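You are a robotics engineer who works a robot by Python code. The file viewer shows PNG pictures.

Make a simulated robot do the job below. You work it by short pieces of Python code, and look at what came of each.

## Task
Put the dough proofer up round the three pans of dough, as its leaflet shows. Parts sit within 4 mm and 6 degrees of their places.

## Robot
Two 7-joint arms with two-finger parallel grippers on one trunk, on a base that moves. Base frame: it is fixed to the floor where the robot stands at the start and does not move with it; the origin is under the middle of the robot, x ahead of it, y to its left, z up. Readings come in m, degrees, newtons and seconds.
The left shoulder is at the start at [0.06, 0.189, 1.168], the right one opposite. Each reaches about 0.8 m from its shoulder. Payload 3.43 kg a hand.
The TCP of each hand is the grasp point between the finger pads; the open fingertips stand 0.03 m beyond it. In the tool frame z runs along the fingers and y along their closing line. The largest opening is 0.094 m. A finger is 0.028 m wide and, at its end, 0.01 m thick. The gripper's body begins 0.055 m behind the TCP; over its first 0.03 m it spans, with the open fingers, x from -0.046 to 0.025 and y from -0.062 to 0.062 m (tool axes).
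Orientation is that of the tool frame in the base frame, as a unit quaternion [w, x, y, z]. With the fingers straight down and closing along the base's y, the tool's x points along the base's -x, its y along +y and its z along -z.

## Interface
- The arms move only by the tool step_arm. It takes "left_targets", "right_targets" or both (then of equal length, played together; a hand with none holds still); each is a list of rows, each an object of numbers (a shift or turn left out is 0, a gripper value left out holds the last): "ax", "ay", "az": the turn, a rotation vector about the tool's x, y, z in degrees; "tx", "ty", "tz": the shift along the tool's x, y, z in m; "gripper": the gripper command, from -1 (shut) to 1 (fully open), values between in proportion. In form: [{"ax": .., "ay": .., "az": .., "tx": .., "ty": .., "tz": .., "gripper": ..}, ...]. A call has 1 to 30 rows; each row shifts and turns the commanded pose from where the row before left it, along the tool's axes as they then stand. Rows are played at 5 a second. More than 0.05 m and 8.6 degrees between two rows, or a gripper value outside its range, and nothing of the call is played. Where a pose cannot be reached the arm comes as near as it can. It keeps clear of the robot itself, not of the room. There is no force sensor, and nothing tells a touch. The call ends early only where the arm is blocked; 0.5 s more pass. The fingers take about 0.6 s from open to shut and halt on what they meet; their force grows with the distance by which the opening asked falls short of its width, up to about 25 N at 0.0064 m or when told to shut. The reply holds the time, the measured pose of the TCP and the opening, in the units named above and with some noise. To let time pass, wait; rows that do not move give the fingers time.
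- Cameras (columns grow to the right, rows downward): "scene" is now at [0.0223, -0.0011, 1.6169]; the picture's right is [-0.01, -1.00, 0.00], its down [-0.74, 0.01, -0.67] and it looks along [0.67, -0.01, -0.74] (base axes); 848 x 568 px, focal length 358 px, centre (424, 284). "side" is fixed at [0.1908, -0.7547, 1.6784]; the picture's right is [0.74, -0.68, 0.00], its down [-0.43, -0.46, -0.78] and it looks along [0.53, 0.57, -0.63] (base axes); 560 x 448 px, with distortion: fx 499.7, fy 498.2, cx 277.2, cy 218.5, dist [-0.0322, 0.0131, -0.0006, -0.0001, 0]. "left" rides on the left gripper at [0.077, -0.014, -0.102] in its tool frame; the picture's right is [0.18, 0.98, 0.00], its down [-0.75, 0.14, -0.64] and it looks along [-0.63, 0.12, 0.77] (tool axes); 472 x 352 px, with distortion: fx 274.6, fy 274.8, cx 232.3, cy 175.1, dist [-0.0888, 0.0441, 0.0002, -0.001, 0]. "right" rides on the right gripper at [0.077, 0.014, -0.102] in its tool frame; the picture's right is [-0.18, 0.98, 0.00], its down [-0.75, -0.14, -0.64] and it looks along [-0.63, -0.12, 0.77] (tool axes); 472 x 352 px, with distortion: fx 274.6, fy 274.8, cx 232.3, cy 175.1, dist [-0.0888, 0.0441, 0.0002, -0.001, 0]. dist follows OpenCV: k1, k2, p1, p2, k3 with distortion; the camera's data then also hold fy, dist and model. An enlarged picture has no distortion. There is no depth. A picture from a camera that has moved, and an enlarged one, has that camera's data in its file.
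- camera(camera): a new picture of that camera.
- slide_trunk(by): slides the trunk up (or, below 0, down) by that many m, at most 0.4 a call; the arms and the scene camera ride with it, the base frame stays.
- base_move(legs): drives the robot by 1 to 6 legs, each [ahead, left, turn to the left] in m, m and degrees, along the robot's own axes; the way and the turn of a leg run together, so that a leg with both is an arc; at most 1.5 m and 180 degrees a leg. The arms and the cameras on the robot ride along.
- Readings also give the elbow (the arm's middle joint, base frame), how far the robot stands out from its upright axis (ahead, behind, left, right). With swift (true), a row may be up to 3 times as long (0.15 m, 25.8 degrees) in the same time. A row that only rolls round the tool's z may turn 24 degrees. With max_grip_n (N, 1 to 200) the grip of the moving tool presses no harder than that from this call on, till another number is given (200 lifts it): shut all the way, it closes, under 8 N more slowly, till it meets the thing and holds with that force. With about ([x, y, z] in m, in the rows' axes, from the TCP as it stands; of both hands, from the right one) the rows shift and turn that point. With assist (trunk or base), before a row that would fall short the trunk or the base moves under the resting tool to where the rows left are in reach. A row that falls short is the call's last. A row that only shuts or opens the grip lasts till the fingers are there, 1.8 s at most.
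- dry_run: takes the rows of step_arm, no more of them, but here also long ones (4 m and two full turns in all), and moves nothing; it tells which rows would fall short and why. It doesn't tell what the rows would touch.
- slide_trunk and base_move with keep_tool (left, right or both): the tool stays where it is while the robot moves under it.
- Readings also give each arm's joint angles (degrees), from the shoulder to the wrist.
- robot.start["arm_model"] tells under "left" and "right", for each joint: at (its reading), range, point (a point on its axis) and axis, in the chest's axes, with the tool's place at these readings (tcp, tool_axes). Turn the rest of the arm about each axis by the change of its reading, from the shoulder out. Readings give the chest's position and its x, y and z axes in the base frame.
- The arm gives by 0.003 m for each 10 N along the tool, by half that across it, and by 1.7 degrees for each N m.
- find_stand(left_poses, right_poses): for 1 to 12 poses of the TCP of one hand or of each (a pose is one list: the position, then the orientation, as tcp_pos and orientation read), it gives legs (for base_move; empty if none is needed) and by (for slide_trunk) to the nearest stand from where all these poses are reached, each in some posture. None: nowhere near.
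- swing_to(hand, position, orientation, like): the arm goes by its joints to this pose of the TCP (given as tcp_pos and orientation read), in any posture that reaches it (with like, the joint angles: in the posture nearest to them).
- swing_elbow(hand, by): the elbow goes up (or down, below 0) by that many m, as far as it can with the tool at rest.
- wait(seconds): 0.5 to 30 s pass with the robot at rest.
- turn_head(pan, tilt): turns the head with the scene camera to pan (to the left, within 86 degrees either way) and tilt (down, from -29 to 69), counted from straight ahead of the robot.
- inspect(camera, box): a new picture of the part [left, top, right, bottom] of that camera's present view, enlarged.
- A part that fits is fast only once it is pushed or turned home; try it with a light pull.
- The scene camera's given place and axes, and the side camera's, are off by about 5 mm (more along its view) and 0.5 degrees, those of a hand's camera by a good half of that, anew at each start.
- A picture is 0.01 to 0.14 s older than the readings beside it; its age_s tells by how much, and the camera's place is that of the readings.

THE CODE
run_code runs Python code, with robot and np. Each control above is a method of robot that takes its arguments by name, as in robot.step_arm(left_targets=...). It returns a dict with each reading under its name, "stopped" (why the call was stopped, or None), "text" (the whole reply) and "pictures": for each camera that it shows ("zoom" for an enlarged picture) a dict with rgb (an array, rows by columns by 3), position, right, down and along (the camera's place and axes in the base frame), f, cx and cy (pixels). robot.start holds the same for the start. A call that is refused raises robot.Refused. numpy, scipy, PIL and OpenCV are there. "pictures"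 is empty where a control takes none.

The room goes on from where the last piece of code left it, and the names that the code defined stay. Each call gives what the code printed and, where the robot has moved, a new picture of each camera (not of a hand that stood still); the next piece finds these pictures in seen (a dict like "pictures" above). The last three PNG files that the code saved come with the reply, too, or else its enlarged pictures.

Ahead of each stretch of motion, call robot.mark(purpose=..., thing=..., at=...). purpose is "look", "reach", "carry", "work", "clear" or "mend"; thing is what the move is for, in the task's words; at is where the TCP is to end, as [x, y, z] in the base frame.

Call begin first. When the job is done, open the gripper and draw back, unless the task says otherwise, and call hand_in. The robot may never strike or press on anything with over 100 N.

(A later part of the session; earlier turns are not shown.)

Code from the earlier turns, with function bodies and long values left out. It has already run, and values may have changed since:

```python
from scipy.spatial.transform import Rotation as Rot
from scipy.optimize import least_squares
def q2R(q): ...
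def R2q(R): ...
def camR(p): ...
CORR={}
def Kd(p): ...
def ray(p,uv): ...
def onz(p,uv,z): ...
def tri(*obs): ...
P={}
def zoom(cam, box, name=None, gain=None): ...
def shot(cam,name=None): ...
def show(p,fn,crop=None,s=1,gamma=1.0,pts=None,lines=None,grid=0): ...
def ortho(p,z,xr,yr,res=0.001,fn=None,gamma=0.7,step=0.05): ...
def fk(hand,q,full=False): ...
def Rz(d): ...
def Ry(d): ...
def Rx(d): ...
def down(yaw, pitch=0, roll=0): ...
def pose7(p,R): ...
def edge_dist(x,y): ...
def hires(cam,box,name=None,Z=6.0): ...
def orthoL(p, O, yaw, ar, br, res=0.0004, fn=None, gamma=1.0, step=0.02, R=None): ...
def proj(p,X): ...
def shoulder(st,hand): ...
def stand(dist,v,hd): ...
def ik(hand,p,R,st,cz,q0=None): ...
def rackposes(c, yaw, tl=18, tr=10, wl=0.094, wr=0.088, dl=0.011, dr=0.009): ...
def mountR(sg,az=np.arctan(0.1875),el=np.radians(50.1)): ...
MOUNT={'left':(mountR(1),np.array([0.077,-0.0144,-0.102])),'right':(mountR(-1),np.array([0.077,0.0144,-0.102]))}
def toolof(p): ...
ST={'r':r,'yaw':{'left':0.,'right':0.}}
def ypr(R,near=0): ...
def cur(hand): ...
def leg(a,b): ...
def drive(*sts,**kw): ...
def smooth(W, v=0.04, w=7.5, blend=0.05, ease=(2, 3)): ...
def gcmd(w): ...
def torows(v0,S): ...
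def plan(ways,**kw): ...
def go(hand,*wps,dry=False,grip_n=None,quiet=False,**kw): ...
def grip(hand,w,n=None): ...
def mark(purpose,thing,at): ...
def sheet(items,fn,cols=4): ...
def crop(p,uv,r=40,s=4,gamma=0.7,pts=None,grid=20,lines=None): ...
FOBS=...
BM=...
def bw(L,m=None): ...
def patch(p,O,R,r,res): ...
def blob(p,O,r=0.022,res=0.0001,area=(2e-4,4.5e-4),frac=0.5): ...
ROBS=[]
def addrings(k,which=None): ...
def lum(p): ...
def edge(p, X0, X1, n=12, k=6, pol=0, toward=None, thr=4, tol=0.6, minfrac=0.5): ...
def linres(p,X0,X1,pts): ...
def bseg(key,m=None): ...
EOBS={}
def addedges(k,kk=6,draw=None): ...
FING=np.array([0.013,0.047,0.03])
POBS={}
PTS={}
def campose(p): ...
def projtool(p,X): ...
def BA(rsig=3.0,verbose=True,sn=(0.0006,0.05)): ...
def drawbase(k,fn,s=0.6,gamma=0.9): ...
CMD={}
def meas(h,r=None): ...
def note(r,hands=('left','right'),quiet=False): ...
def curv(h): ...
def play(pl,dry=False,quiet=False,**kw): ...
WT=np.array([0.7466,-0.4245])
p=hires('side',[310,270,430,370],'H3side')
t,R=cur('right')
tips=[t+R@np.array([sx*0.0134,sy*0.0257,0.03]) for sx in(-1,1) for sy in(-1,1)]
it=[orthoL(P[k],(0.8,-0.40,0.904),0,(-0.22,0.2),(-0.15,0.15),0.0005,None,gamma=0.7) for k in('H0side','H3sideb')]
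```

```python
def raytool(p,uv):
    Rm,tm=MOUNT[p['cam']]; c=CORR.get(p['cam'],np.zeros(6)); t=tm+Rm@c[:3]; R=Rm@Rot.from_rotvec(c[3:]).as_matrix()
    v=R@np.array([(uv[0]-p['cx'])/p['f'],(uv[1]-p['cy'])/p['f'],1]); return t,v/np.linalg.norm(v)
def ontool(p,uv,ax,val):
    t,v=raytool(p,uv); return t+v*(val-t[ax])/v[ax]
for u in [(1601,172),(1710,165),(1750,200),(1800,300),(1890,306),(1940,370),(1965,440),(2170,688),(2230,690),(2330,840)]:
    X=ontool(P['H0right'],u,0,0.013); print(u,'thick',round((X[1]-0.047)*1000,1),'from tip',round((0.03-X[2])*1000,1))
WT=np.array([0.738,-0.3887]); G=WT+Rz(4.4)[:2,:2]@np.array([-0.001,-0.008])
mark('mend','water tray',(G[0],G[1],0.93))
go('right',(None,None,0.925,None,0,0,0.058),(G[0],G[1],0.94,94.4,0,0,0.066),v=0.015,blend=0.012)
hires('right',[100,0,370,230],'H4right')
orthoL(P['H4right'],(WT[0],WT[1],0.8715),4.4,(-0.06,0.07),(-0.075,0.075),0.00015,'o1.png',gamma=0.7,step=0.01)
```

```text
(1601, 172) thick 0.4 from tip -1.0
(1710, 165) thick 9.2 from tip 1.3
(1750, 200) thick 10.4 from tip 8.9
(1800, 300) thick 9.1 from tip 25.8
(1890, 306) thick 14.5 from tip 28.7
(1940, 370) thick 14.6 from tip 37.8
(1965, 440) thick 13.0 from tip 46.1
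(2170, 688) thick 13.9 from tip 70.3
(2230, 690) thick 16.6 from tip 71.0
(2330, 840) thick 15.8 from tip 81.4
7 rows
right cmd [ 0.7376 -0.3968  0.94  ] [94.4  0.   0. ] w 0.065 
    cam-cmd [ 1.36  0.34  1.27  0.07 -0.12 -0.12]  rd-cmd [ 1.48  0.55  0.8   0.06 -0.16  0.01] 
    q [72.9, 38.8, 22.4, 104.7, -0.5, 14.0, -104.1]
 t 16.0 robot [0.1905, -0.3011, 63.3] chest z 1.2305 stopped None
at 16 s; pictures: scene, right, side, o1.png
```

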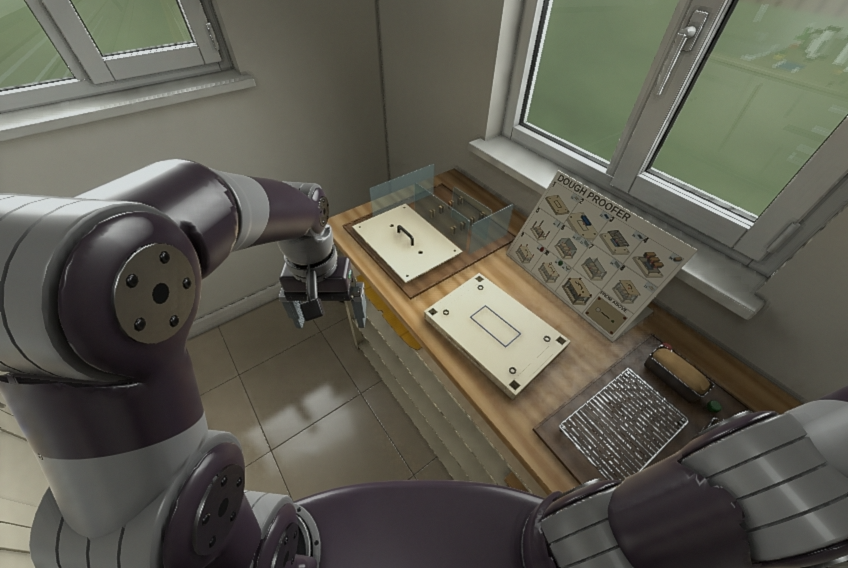

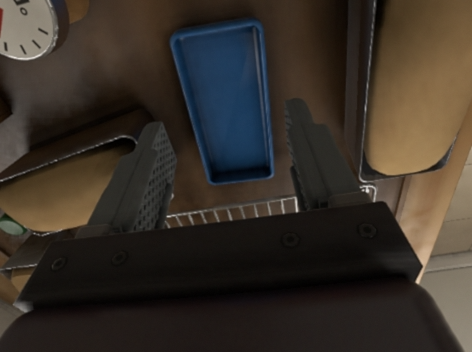

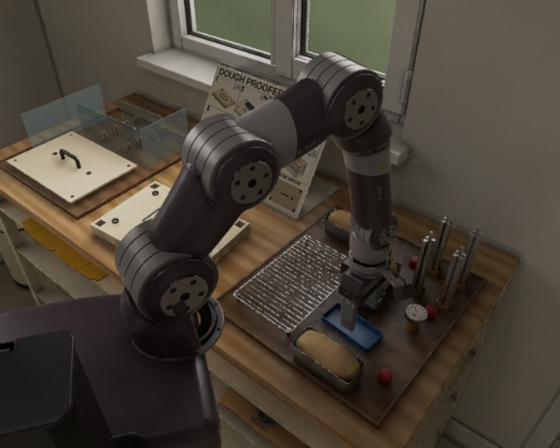

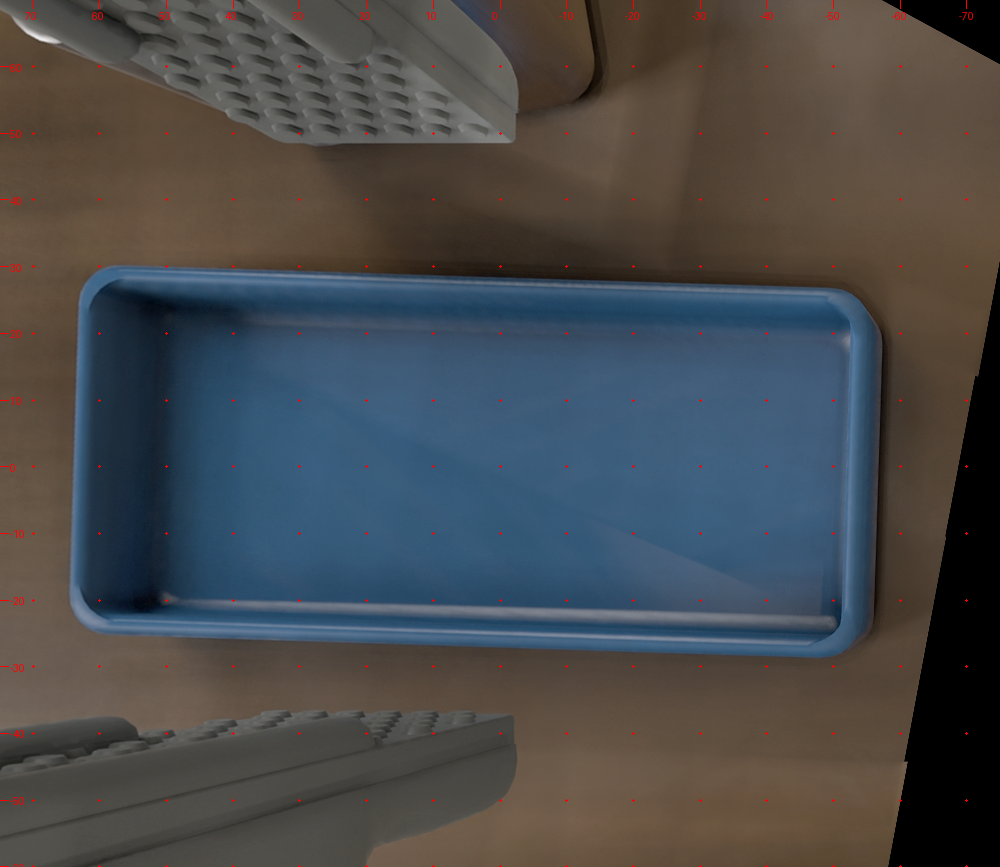

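```python
G2=CMD['right'][:2]+Rz(4.4)[:2,:2]@np.array([0.0002,0.0015])
mark('reach','water tray',(G2[0],G2[1],0.892))
go('right',(G2[0],G2[1],0.92,92.6),(G2[0],G2[1],0.892),v=0.015,blend=0.01)
a,b=meas('right')
if abs((a[2]+b[2])/2-CMD['right'][2])<0.0025:
    grip('right',0,n=14)
hires('right',[100,0,370,230],'H5right'); t,R=cur('right')
orthoL(P['H5right'],(t[0],t[1],0.8715),2.6,(-0.045,0.045),(-0.075,0.075),0.00015,'o1.png',gamma=0.7,step=0.01)
```

```text
6 rows
right cmd [ 0.7377 -0.3952  0.892 ] [92.6  0.   0. ] w 0.065 
    cam-cmd [ 0.43  1.44  0.37 -0.   -0.03  0.37]  rd-cmd [ 0.5   0.44  2.1  -0.17 -0.07  0.41] 
    q [72.6, 46.4, 24.4, 99.7, -0.7, 9.8, -101.7]
 t 17.5 robot [0.1906, -0.3011, 63.3] chest z 1.2305 stopped None
right cmd [ 0.7377 -0.3952  0.892 ] [92.6  0.   0. ] w 0.0552 
    cam-cmd [ 0.4   1.54  1.61 -0.11  0.08  0.02]  rd-cmd [ 0.2   0.54  2.   -0.17 -0.16  0.  ] 
    q [72.7, 46.2, 24.5, 100.1, -0.3, 9.3, -102.0]
 t 18.7 robot [0.1905, -0.3011, 63.3] chest z 1.2305 stopped None
at 19 s; pictures: scene, right, side, o1.png
```

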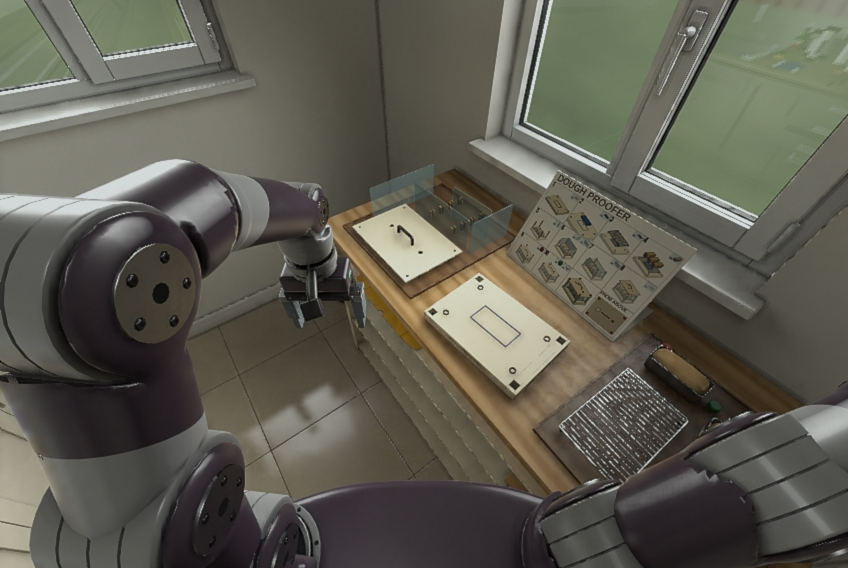

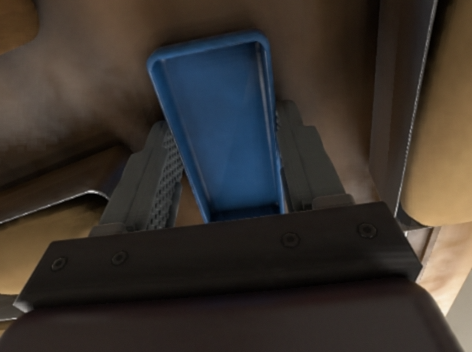

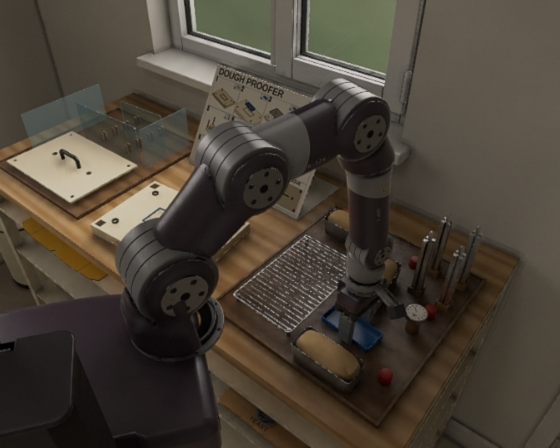

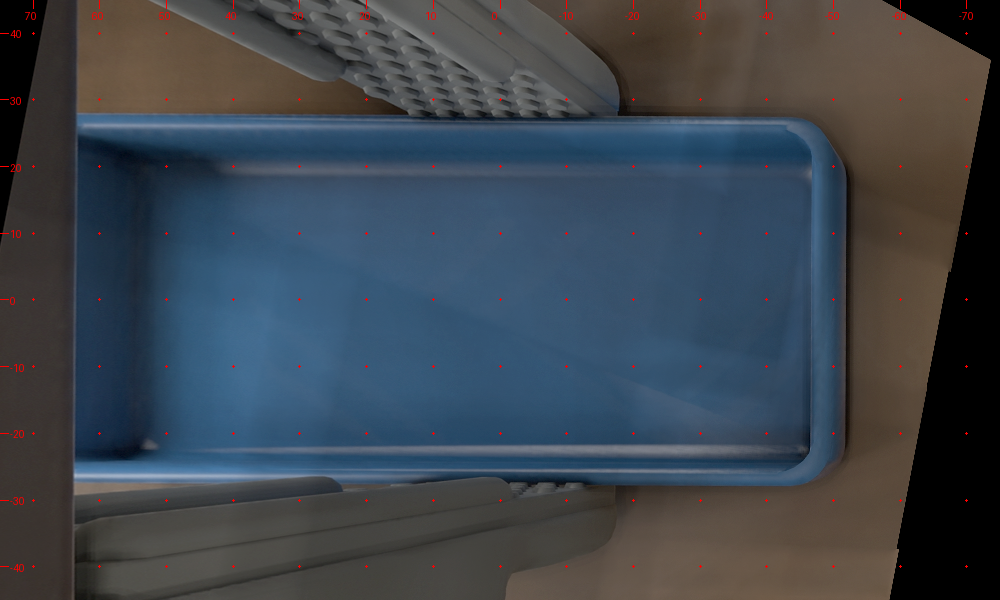

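```python
T=bw([0,-0.0096,0])-[0.0005,0.0007,0]; yw=BM['yaw']+90
mark('carry','water tray',(T[0],T[1],0.9165))
way=[(None,None,0.985),(T[0],T[1],0.975,yw),(T[0],T[1],0.924)]
r=go('right',*way,v=0.035,blend=[0.04,0.035],dry=True)
if 'every row is in reach' in r['text']:
    go('right',*way,v=0.035,blend=[0.04,0.035],ease=(3,4))
    hires('right',[0,0,472,230],'H6right'); hires('scene',[415,265,570,405],'H6scene')
    show(P['H6right'],'o1.png',s=0.45,gamma=0.9,grid=200); show(P['H6scene'],'o2.png',s=1.1,gamma=0.9,grid=100)
```

```text
21 rows; dry: every row is in reach
22 rows
right cmd [0.6418 0.1111 0.924 ] [103.29   0.     0.  ] w 0.0552 
    cam-cmd [-1.32  0.68 -1.86 -0.12  0.   -0.16]  rd-cmd [-1.17 -0.14  0.   -0.13  0.07 -0.09] 
    q [2.4, 64.6, 8.9, 65.2, -0.2, 41.1, -42.5]
 t 24.2 robot [0.1905, -0.3011, 63.3] chest z 1.2316 stopped None
at 24 s; pictures: scene, right, side, o1.png, o2.png
```

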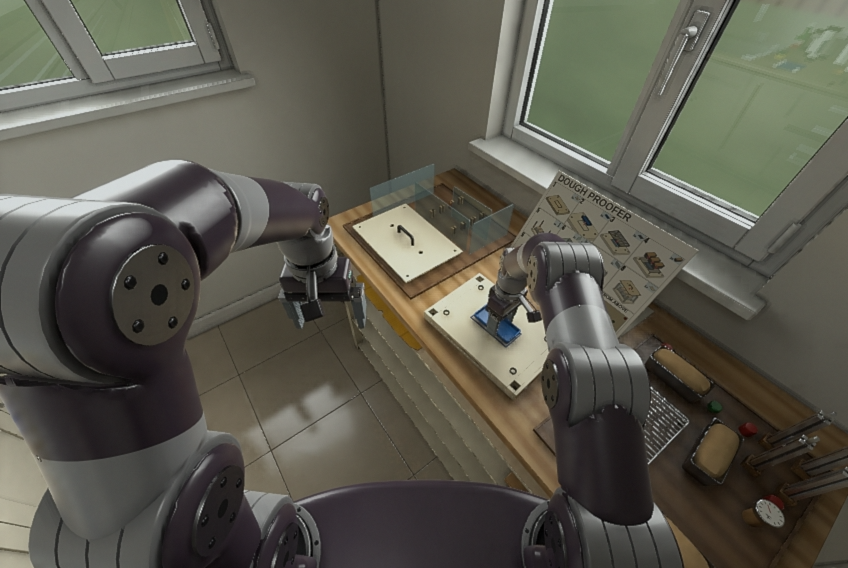

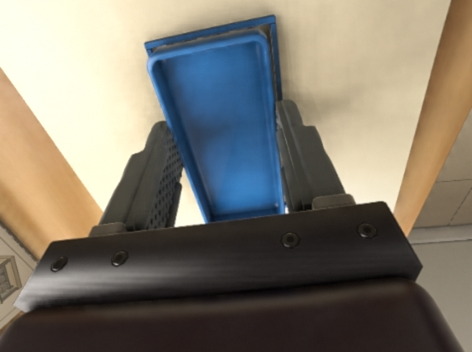

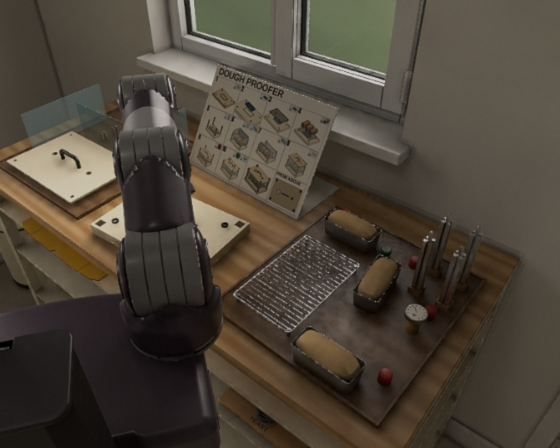

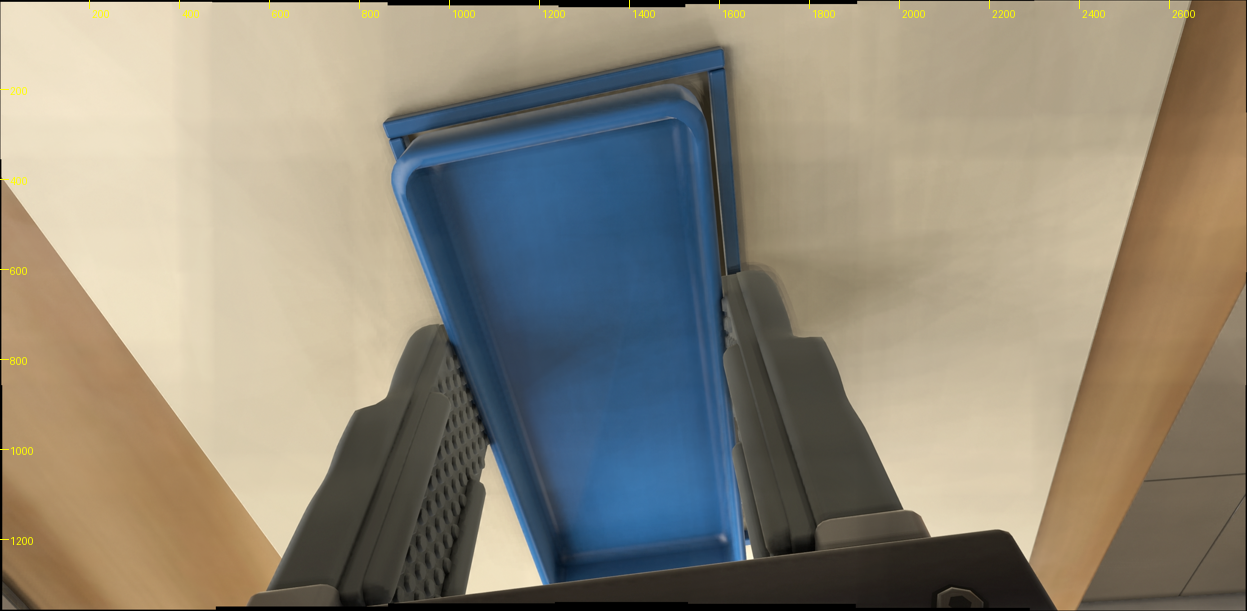

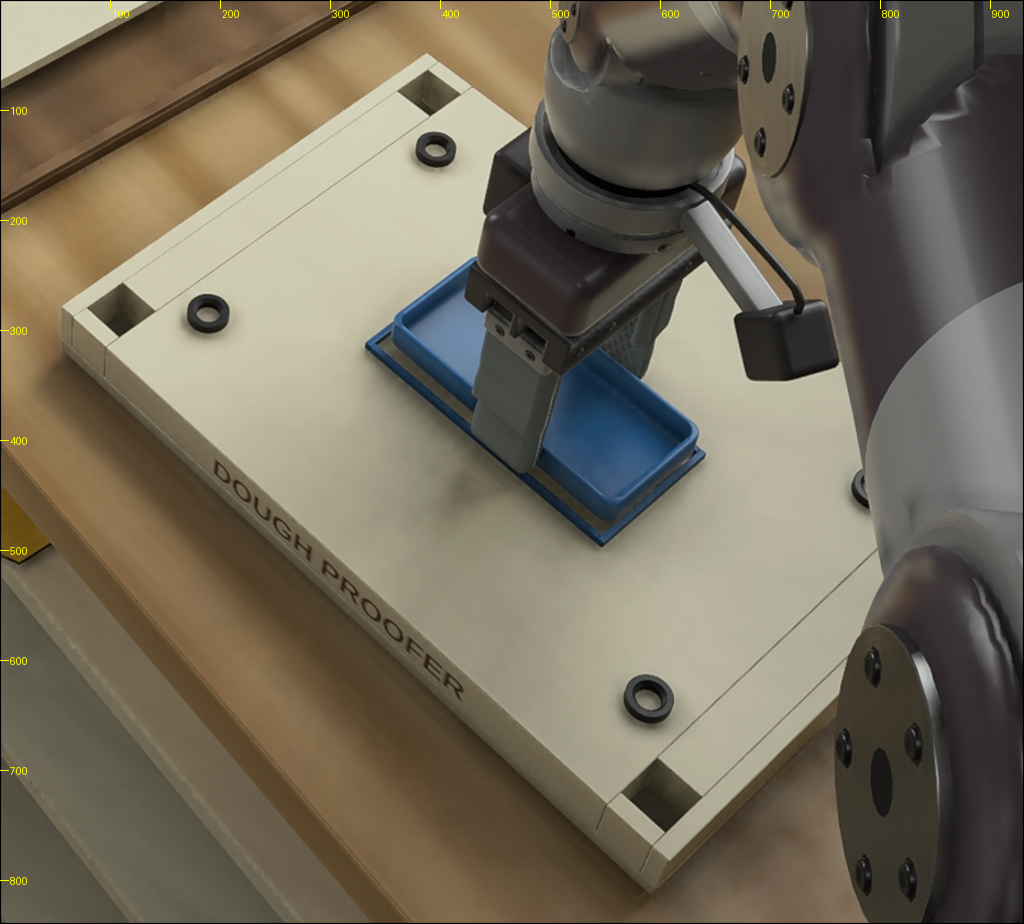

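```python
hires('scene',[660,370,848,568],'H6sceneb')
for k in['H2scene','H6scene']: addedges(k,6)
E=addedges('H6right',14); print([e[0] for e in E])
BA()
t,R=cur('right'); zr=t[2]+P['H6right']['dn'][2]-0.022
it=[orthoL(P['H6right'],bw([0,0,0.0035]),BM['yaw'],(-0.04,0.04),(-0.075,0.075),0.00015,None,step=0.01),orthoL(P['H6right'],np.r_[bw([0,0,0])[:2],zr],BM['yaw'],(-0.04,0.04),(-0.075,0.075),0.00015,None,step=0.01)]
sheet(it,'o1.png',1)
it=[orthoL(P['H6scene'],bw([0,0,0.0035]),BM['yaw'],(-0.04,0.04),(-0.075,0.075),0.00015,None,step=0.01),orthoL(P['H6scene'],np.r_[bw([0,0,0])[:2],zr],BM['yaw'],(-0.04,0.04),(-0.075,0.075),0.00015,None,step=0.01)]
sheet(it,'o2.png',1); print(zr)
```

```text
[]
scene [-3.34  4.76  0.52] [-0.062  0.377 -0.296] +- [1.1 1.1 2. ] [0.05 0.08 0.07]
side [-1.42  3.73 -0.59] [-0.218  0.241  0.066] +- [1.7 1.4 2.7] [0.04 0.08 0.06]
left [ 2.36 -0.54 -3.24] [0.124 0.151 0.272] +- [0.3 0.5 1.3] [0.11 0.1  0.07]
right [ 3.06 -0.92 -0.46] [0.009 0.074 0.106] +- [0.3 0.5 1.3] [0.11 0.09 0.07]
{'x': (np.float64(0.64016), np.float64(0.00105)), 'y': (np.float64(0.12115), np.float64(0.00075)), 'z': (np.float64(0.8795), np.float64(0.00194)), 'yaw': (np.float64(13.29388), np.float64(0.07743)), 'A': (np.float64(0.11301), np.float64(0.00035)), 'B': (np.float64(0.1633), np.float64(0.00048)), 'sa': (np.float64(0.09529), np.float64(0.00029)), 'sb': (np.float64(0.14541), np.float64(0.00042)), 'hs': (np.float64(0.01043), np.float64(4e-05)), 'ra': (np.float64(0.0706), np.float64(0.00042)), 'rb': (np.float64(0.1185), np.float64(0.00046))}
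fing [0.0134 0.0472 0.0299]
H0left [-0.12 -0.56 -0.29] [ 0.     0.016 -0.021]
H0scene [-0.55  0.31  0.17] [0.012 0.005 0.013]
H1left [-0.14  0.01 -0.03] [ 0.016  0.008 -0.016]
H1right [ 0.45 -0.07  0.47] [-0.013 -0.03   0.038]
H1scene [ 0.3   0.09 -0.11] [-0.007 -0.013 -0.001]
H2scene [ 0.06  0.1  -0.02] [-0.    -0.003 -0.006]
H6right [ 0. -0. -0.] [-0.  0. -0.]
H6scene [ 0.05  0.1  -0.11] [ 0.002 -0.002 -0.006]
H0side 28 edges; med px 0.13 max 0.4
H0scene 21 edges; med px 0.15 max 0.5
H0left 13 edges; med px 0.19 max 0.9
H1scene 20 edges; med px 0.11 max 0.3
H1right 11 edges; med px 0.17 max 0.8
H1left 1 edges; med px 0.48 max 0.5
H2scene 28 edges; med px 0.11 max 0.4
H6scene 19 edges; med px 0.1 max 0.5
0.9001430463119563
at 24 s; pictures: o1.png, o2.png
```

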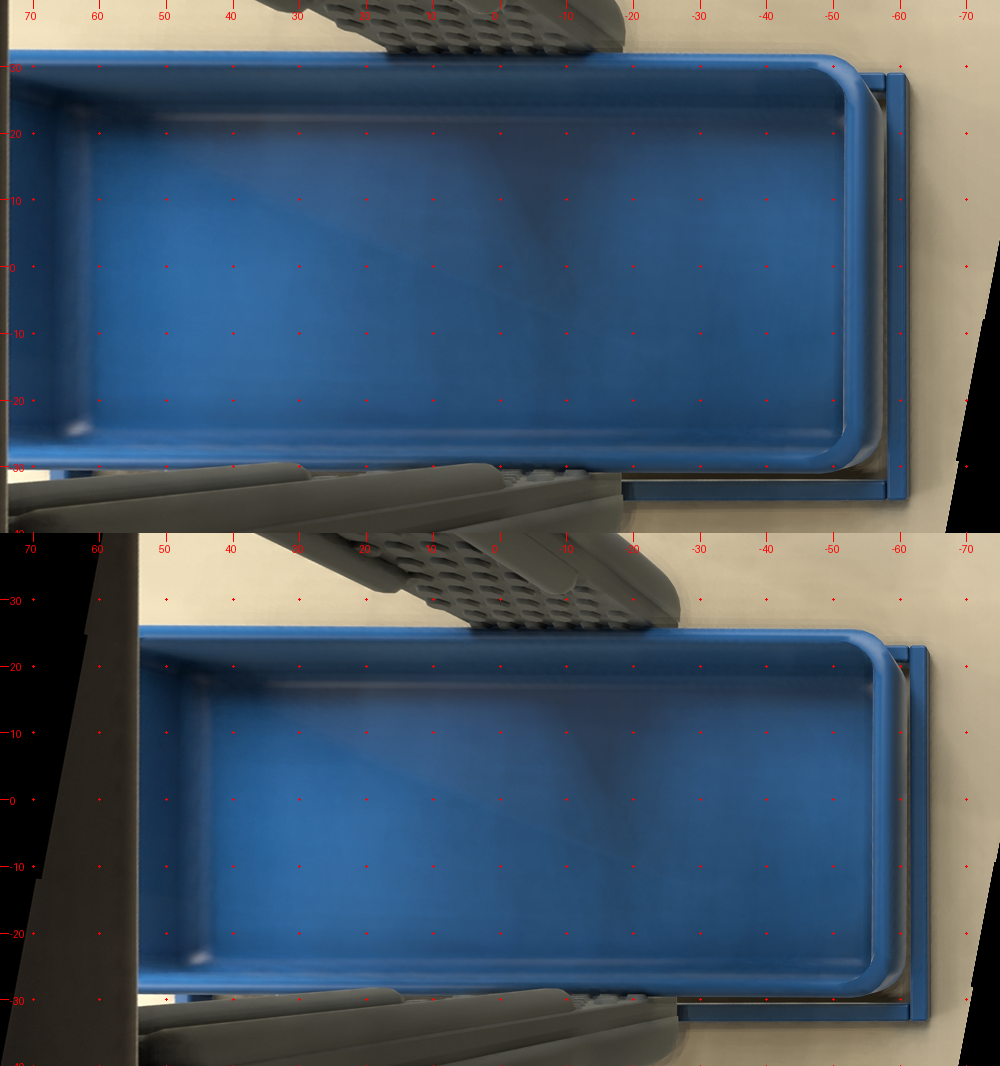

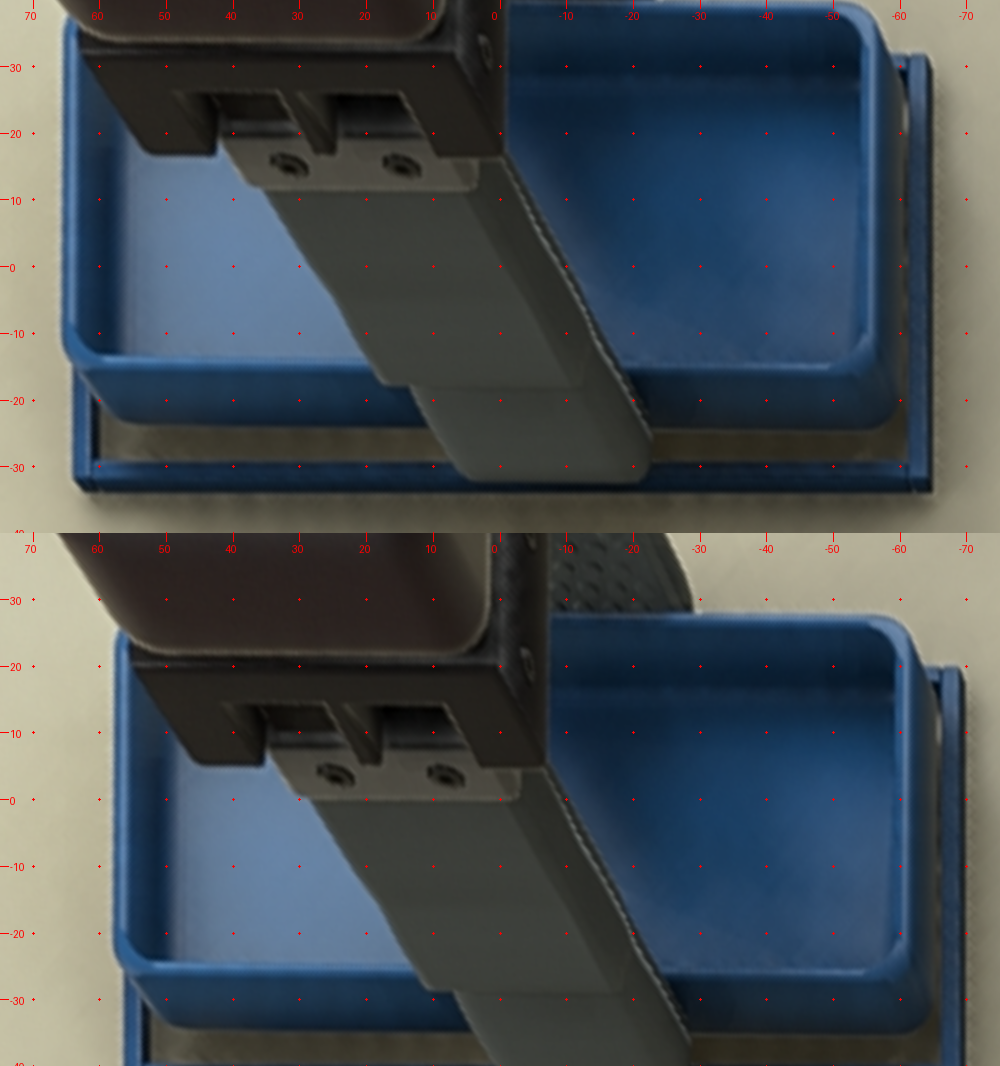

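```python
BM.update(fa=0.0293,fb=0.0613,fw=0.003,fh=0.0035)
_bseg=bseg
def bseg(key,m=None):
    m=m or BM; kind,sa,sb,ax,s=key
    if kind in('sock','out'): return _bseg(key,m)
    # frame: kind 'fo'/'fi' outer/inner, sb=1 top, 0 bottom
    h=np.array([m['fa'],m['fb']])+(m['fw'] if kind=='fo' else 0)
    o=np.array([0,0,m['fh']*sb]); o[ax]=s*h[ax]; e=np.zeros(3); e[1-ax]=h[1-ax]*0.9
    o=o+e*sa*0.5; e=e/2; c=o.copy(); c[ax]+=s*(0.01 if kind=='fo' else -0.01)
    return bw(o-e,m),bw(o+e,m),bw(c,m)
def addframe(k,kk=4):
    p=P[k]; t=Rz(BM['yaw']).T@(campose(p)[1]-bw([0,0,0])); E=[e for e in EOBS.get(k,[]) if e[0][0] in('sock','out')]
    for ax in(0,1):
        for s in(-1,1):
            outside=s*t[ax]>[BM['fa'],BM['fb']][ax]
            for key in [(kind,sa,int((kind=='fi')==outside),ax,s) for kind in('fo','fi') for sa in(-1,1)]:
                X0,X1,c=bseg(key); e=edge(p,X0,X1,n=12,k=kk,pol=1,toward=c,thr=8,minfrac=0.7)
                if e is not None: E.append((key,e))
    EOBS[k]=E; return E
p=P['H6right']; p['dn']=np.r_[Rz(BM['yaw'])@np.array([0.0029,-0.0032,0]),0,0,0]
_k=BM['B']
def addout(k,kk,segs):
    p=P[k]; E=[]
    for key,(X0,X1,c) in segs:
        e=edge(p,X0,X1,n=16,k=kk,pol=1,toward=c,thr=4,minfrac=0.7)
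        if e is not None: E.append((key,e))
    return E
EOBS['H6right']=addout('H6right',14,[(('out',0,0,0,1),(bw([BM['A'],-0.02,0]),bw([BM['A'],0.04,0]),bw([0,0,0]))),(('out',0,0,0,-1),(bw([-BM['A'],-0.03,0]),bw([-BM['A'],0.05,0]),bw([0,0,0])))])
for k in['H6right']: print([e[0] for e in addframe(k,10)])
for k in['H0side','H0left','H1right','H2scene']: addframe(k,4)
show(p,'o1.png',s=0.45,lines=[e for key,e in EOBS['H6right']])
import inspect as _i
def BA(rsig=3.0,verbose=True,sn=(0.0006,0.05),extra=None):
    cams=['scene','side','left','right']; keys=['x','y','z','yaw','A','B','sa','sb','hs','ra','rb','fa','fb','fw','fh']
    pics=sorted(set([o[0] for o in ROBS])|set(EOBS)|set(k for v in POBS.values() for k,_ in v)); pics=[k for k in pics if P[k]['cam']!='side']
    names=list(POBS)
    for n in names:
        if n not in PTS: PTS[n]=tri(*[(P[k],u) for k,u in POBS[n]])[0]
    x0=np.r_[np.concatenate([CORR.get(c,np.zeros(6)) for c in cams]),[BM[k] for k in keys],FING,np.concatenate([P[k].get('dn',np.zeros(6)) for k in pics]),np.array([PTS[n] for n in names]).ravel()]
    def setx(x):
        for i,c in enumerate(cams): CORR[c]=x[6*i:6*i+6].copy()
        j=24
        for k in keys: BM[k]=float(x[j]); j+=1
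        FING[:]=x[j:j+3]; j+=3
        for k in pics: P[k]['dn']=x[j:j+6].copy(); j+=6
        for n in names: PTS[n]=x[j:j+3].copy(); j+=3
    def f(x):
        setx(x); r=[]; C={k:campose(P[k]) for k in set(pics)|set(EOBS)|set(k for v in POBS.values() for k,_ in v)}
        def pr(k,X):
            R,t=C[k]; p=P[k]; Xc=(np.array(X).reshape(-1,3)-t)@R; return np.array([p['cx'],p['cy']])+p['f']*Xc[:,:2]/Xc[:,2:]
        for c in cams:
            s=1 if c in('scene','side') else 0.6
            r.append(CORR[c]/(s*np.array([0.004,0.004,0.006,0.007,0.007,0.007])))
        r.append((FING-[0.013,0.047,0.03])/[0.002,0.001,0.0005])
        for k in pics: r.append(P[k]['dn']/np.r_[[sn[0]]*3,[np.radians(sn[1])]*3])
        for k,(sx,sy),u in FOBS: r.append((projtool(P[k],FING*[sx,sy,1])[0]-u)/1.5)
        for k,(sa,sb),u in ROBS: r.append((pr(k,bw([sa*BM['ra'],sb*BM['rb'],BM['rh']/2]))[0]-u)/rsig)
        SG={}
        for k,E in EOBS.items():
            for key,e in E:
                if key not in SG: SG[key]=np.array(bseg(key)[:2])
                a,b=pr(k,SG[key]); d=(b-a)/np.linalg.norm(b-a); r.append((e-a)@np.array([-d[1],d[0]])/(0.6 if key[0] in('sock','out') else 1.0))
        for n in names:
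            for k,u in POBS[n]: r.append((pr(k,PTS[n])[0]-u)/1.0)
        if extra: r.append(np.atleast_1d(extra()))
        return np.concatenate(r)
    sc=np.full(len(x0),0.001); sc[27]=0.1
    o=least_squares(f,x0,x_scale=sc,loss='soft_l1',f_scale=2.0,max_nfev=25); f(o.x)
    sd=np.sqrt(np.abs(np.diag(np.linalg.pinv(o.jac.T@o.jac))))
    if verbose:
        for i,c in enumerate(cams): print(c,(CORR[c][:3]*1000).round(2),np.degrees(CORR[c][3:]).round(3),'+-',(sd[6*i:6*i+3]*1000).round(1),np.degrees(sd[6*i+3:6*i+6]).round(2))
        print({k:(round(BM[k],5),round(float(sd[24+i]),5)) for i,k in enumerate(keys)}); print('fing',FING,'cost',o.cost)
        for k in pics: print(k,(P[k]['dn'][:3]*1000).round(2),np.degrees(P[k]['dn'][3:]).round(3))
        for k,E in EOBS.items():
            if E: rr=np.concatenate([linres(P[k],*bseg(key)[:2],e) for key,e in E]); print(k,len(E),'edges; med px',np.median(np.abs(rr)).round(2),'max',np.abs(rr).max().round(1))
        for n in names: print(n,PTS[n],[float(np.linalg.norm(proj(P[k],PTS[n])[0]-u).round(1)) for k,u in POBS[n]])
BA()
show(P['H6sceneb'],'o2.png',s=1,gamma=0.7,grid=100)
```

```text
[('out', 0, 0, 0, 1), ('out', 0, 0, 0, -1), ('fo', -1, 0, 1, -1), ('fo', 1, 0, 1, -1), ('fi', 1, 1, 1, -1)]
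scene [-2.87  3.4  -1.67] [-0.085  0.264 -0.332] +- [1.  0.9 1.9] [0.05 0.07 0.06]
side [-0.96  2.2  -0.78] [-0.214  0.116  0.037] +- [1.5 1.2 2.4] [0.04 0.07 0.05]
left [ 2.14 -0.33 -5.83] [0.082 0.246 0.237] +- [0.3 0.4 1.3] [0.08 0.08 0.06]
right [ 2.79 -0.82 -3.16] [-0.089  0.186  0.091] +- [0.3 0.4 1.2] [0.07 0.08 0.07]
{'x': (0.63776, 0.00073), 'y': (0.12115, 0.00063), 'z': (0.88283, 0.00128), 'yaw': (13.3769, 0.07209), 'A': (0.11273, 0.00025), 'B': (0.16309, 0.00033), 'sa': (0.09506, 0.00021), 'sb': (0.14524, 0.0003), 'hs': (0.01041, 3e-05), 'ra': (0.07043, 0.0004), 'rb': (0.1183, 0.00039), 'fa': (0.02904, 0.0001), 'fb': (0.0611, 0.00014), 'fw': (0.00309, 9e-05), 'fh': (0.0035, 0.00013)}
fing [0.0137 0.048  0.03  ] cost 78.70409302575467
H0left [-0.26 -0.61 -0.56] [-0.012  0.019 -0.019]
H0scene [-0.84 -0.05  0.31] [-0.04   0.024 -0.008]
H1left [-0.32  0.17 -0.1 ] [ 0.022  0.019 -0.001]
H1right [0.18 0.77 0.1 ] [-0.025 -0.01   0.076]
H1scene [ 0.23  0.21 -0.14] [ 0.006 -0.002  0.008]
H2scene [-0.02  0.2  -0.05] [ 0.013  0.01  -0.001]
H6right [ 1.49 -1.13  0.66] [ 0.023 -0.012 -0.017]
H6scene [-0.03  0.21 -0.15] [0.015 0.009 0.002]
H0side 44 edges; med px 0.23 max 1.3
H0scene 21 edges; med px 0.19 max 0.6
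H0left 26 edges; med px 0.17 max 3.1
H1scene 20 edges; med px 0.13 max 0.4
H1right 27 edges; med px 0.4 max 1.0
H1left 1 edges; med px 0.39 max 0.4
H2scene 44 edges; med px 0.21 max 0.8
H6scene 19 edges; med px 0.12 max 0.5
H6right 5 edges; med px 0.54 max 3.3
at 24 s; pictures: o1.png, o2.png
```

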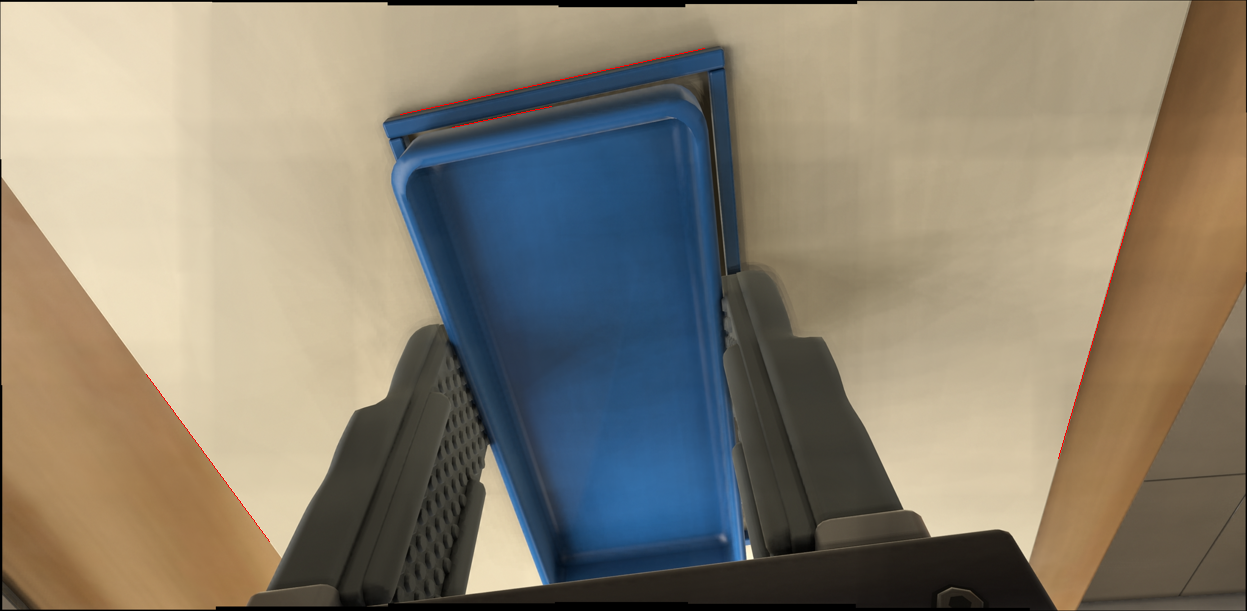

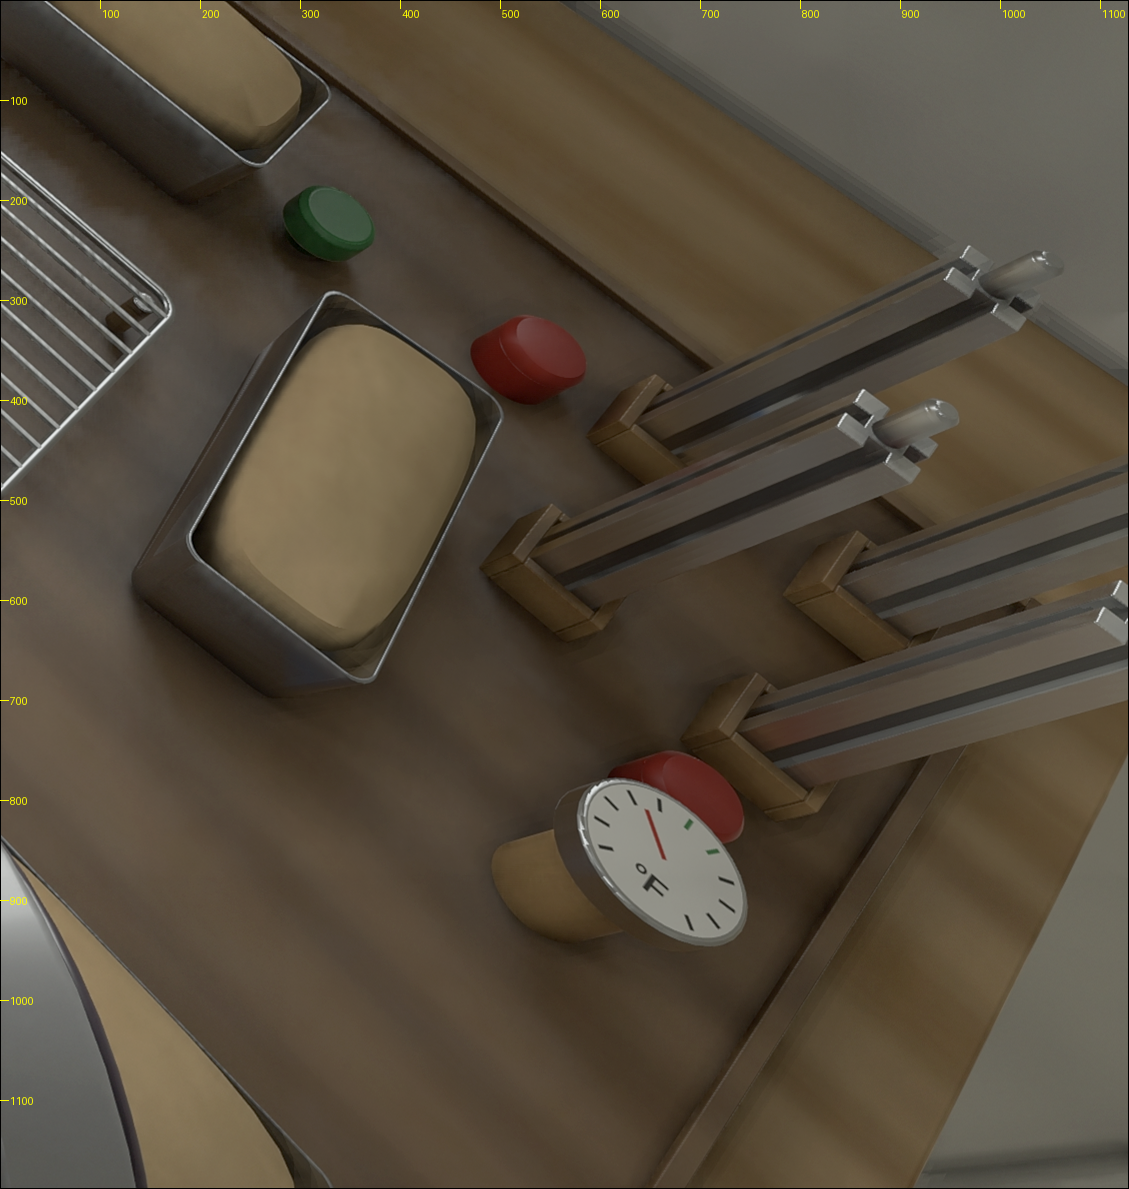

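```python
d=Rz(BM['yaw'])@np.array([-0.0008,0.0025,0]); T=CMD['right'][:3]+d
mark('carry','water tray',(T[0],T[1],0.9175))
go('right',(T[0],T[1],0.9235),(T[0],T[1],0.9175),v=0.003,blend=0.001,ease=(0,1))
hires('right',[120,0,330,230],'H7right'); hires('scene',[455,290,540,360],'H7scene')
it=[orthoL(P['H7right'],bw([0,0,0.0035]),BM['yaw'],(-0.04,0.04),(-0.075,0.075),0.00015,None,step=0.01),orthoL(P['H7scene'],bw([0,0,0.0035]),BM['yaw'],(-0.04,0.04),(-0.075,0.075),0.00015,None,step=0.01)]
sheet(it,'o1.png',1)
```

```text
4 rows
right cmd [0.6404 0.1134 0.9175] [103.29   0.     0.  ] w 0.0553 
    cam-cmd [ 1.42 -1.01  4.12 -0.12 -0.16 -0.52]  rd-cmd [ 0.38  0.21  4.1  -0.06 -0.15 -0.55] 
    q [2.1, 65.5, 8.6, 64.3, -0.8, 41.3, -41.8]
 t 25.3 robot [0.1905, -0.3011, 63.3] chest z 1.2309 stopped None
at 25 s; pictures: scene, side, o1.png
```

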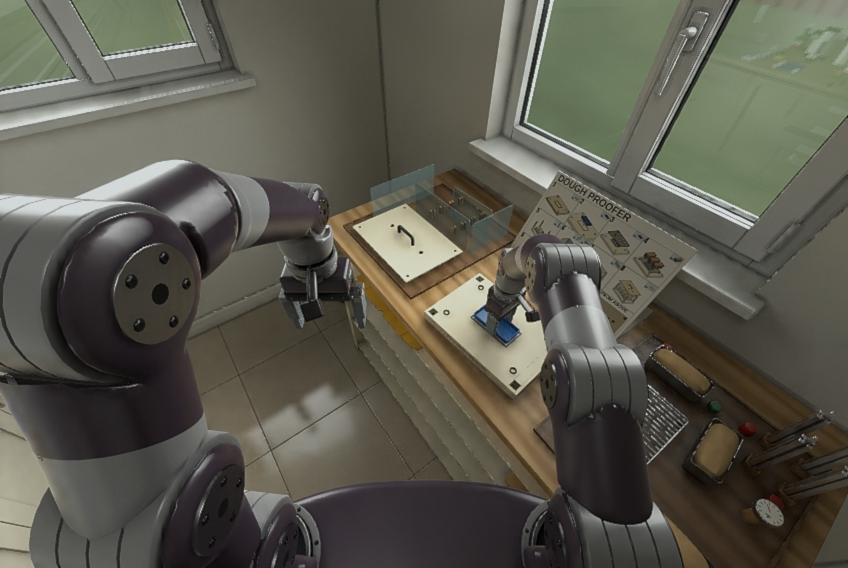

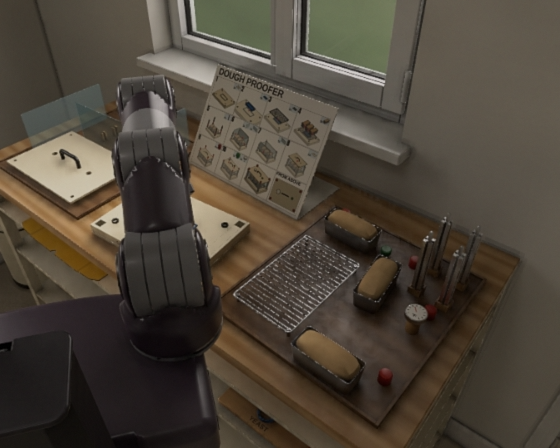

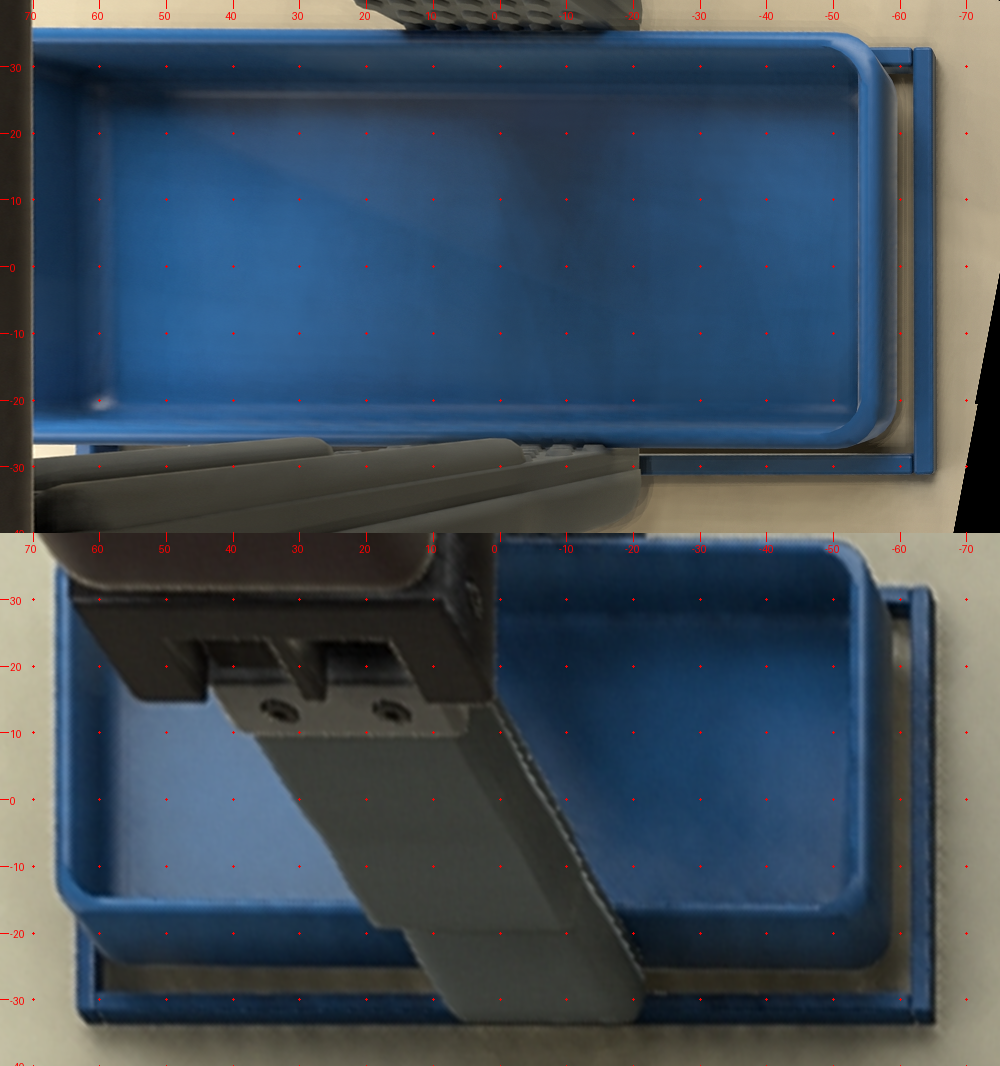

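```python
t,R=cur('right'); zr=t[2]-0.0225
it=[orthoL(P[k],np.r_[bw([0,0,0])[:2],zr],BM['yaw'],(-0.04,0.04),(-0.075,0.075),0.00015,None,step=0.01) for k in('H7right','H7scene')]
sheet(it,'o1.png',1); print(zr, Rz(BM['yaw']).T@(t-bw([0,0,0])))
```

```text
0.8991153535922489 [ 0.0019 -0.0095  0.0388]
at 25 s; pictures: o1.png
```

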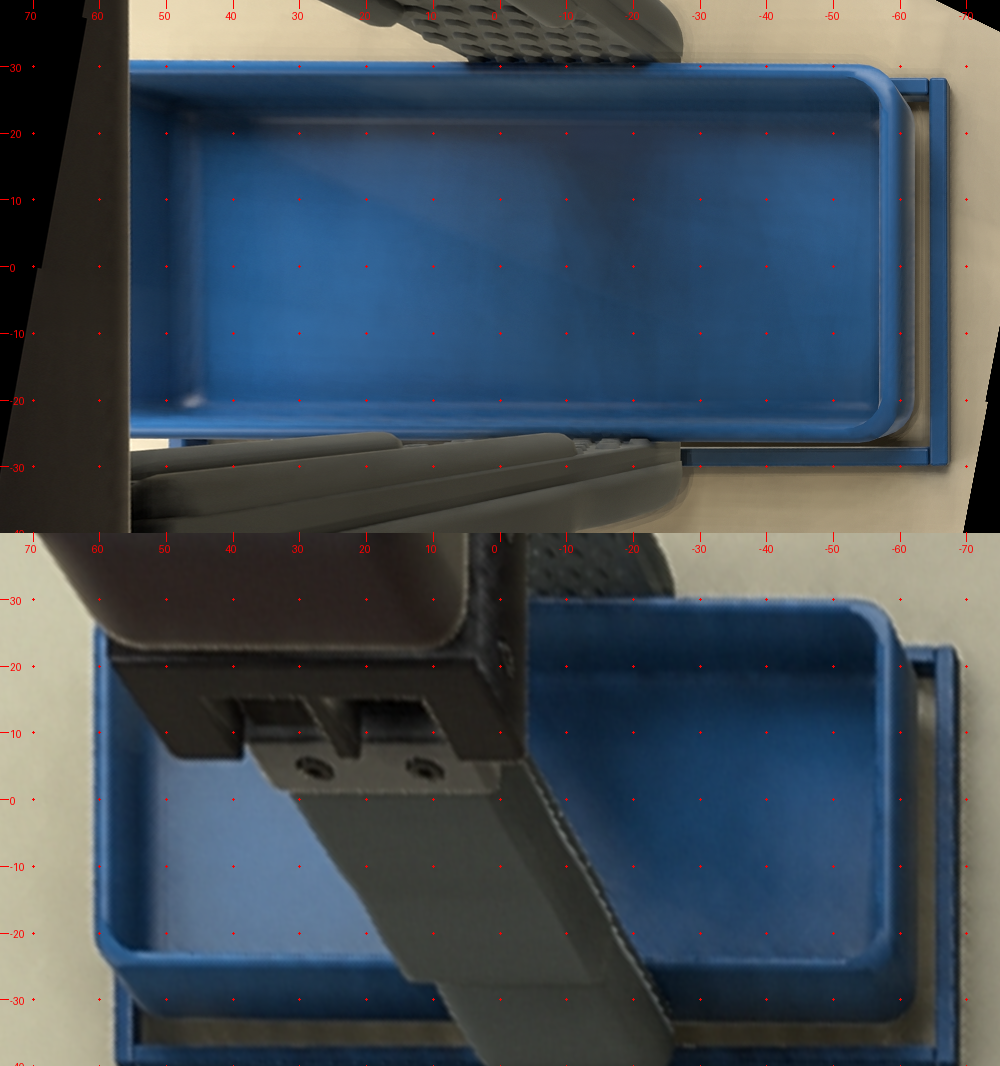

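```python
d=Rz(BM['yaw'])@np.array([-0.0013,0.0,0]); T=CMD['right'][:3]+d
mark('mend','water tray',(T[0],T[1],0.918))
go('right',(T[0],T[1],0.9235,103.5),(T[0],T[1],0.9180),v=0.002,blend=0.0005,ease=(0,1))
hires('right',[120,0,330,230],'H8right'); hires('scene',[455,290,540,360],'H8scene')
it=[orthoL(P[k],bw([0,0,0.0035]),BM['yaw'],(-0.04,0.04),(-0.075,0.075),0.00015,None,step=0.01) for k in('H8right','H8scene')]
sheet(it,'o1.png',1)
```

```text
7 rows
right cmd [0.6392 0.1131 0.918 ] [103.5   0.    0. ] w 0.0552 
    cam-cmd [-0.93 -0.09  0.16  0.07  0.05  0.05]  rd-cmd [ 0.05 -1.19  1.6   0.15  0.09  0.07] 
    q [2.1, 65.3, 9.0, 64.7, 0.0, 40.9, -42.9]
 t 26.8 robot [0.1906, -0.3011, 63.3] chest z 1.231 stopped None
at 27 s; pictures: scene, side, o1.png
```

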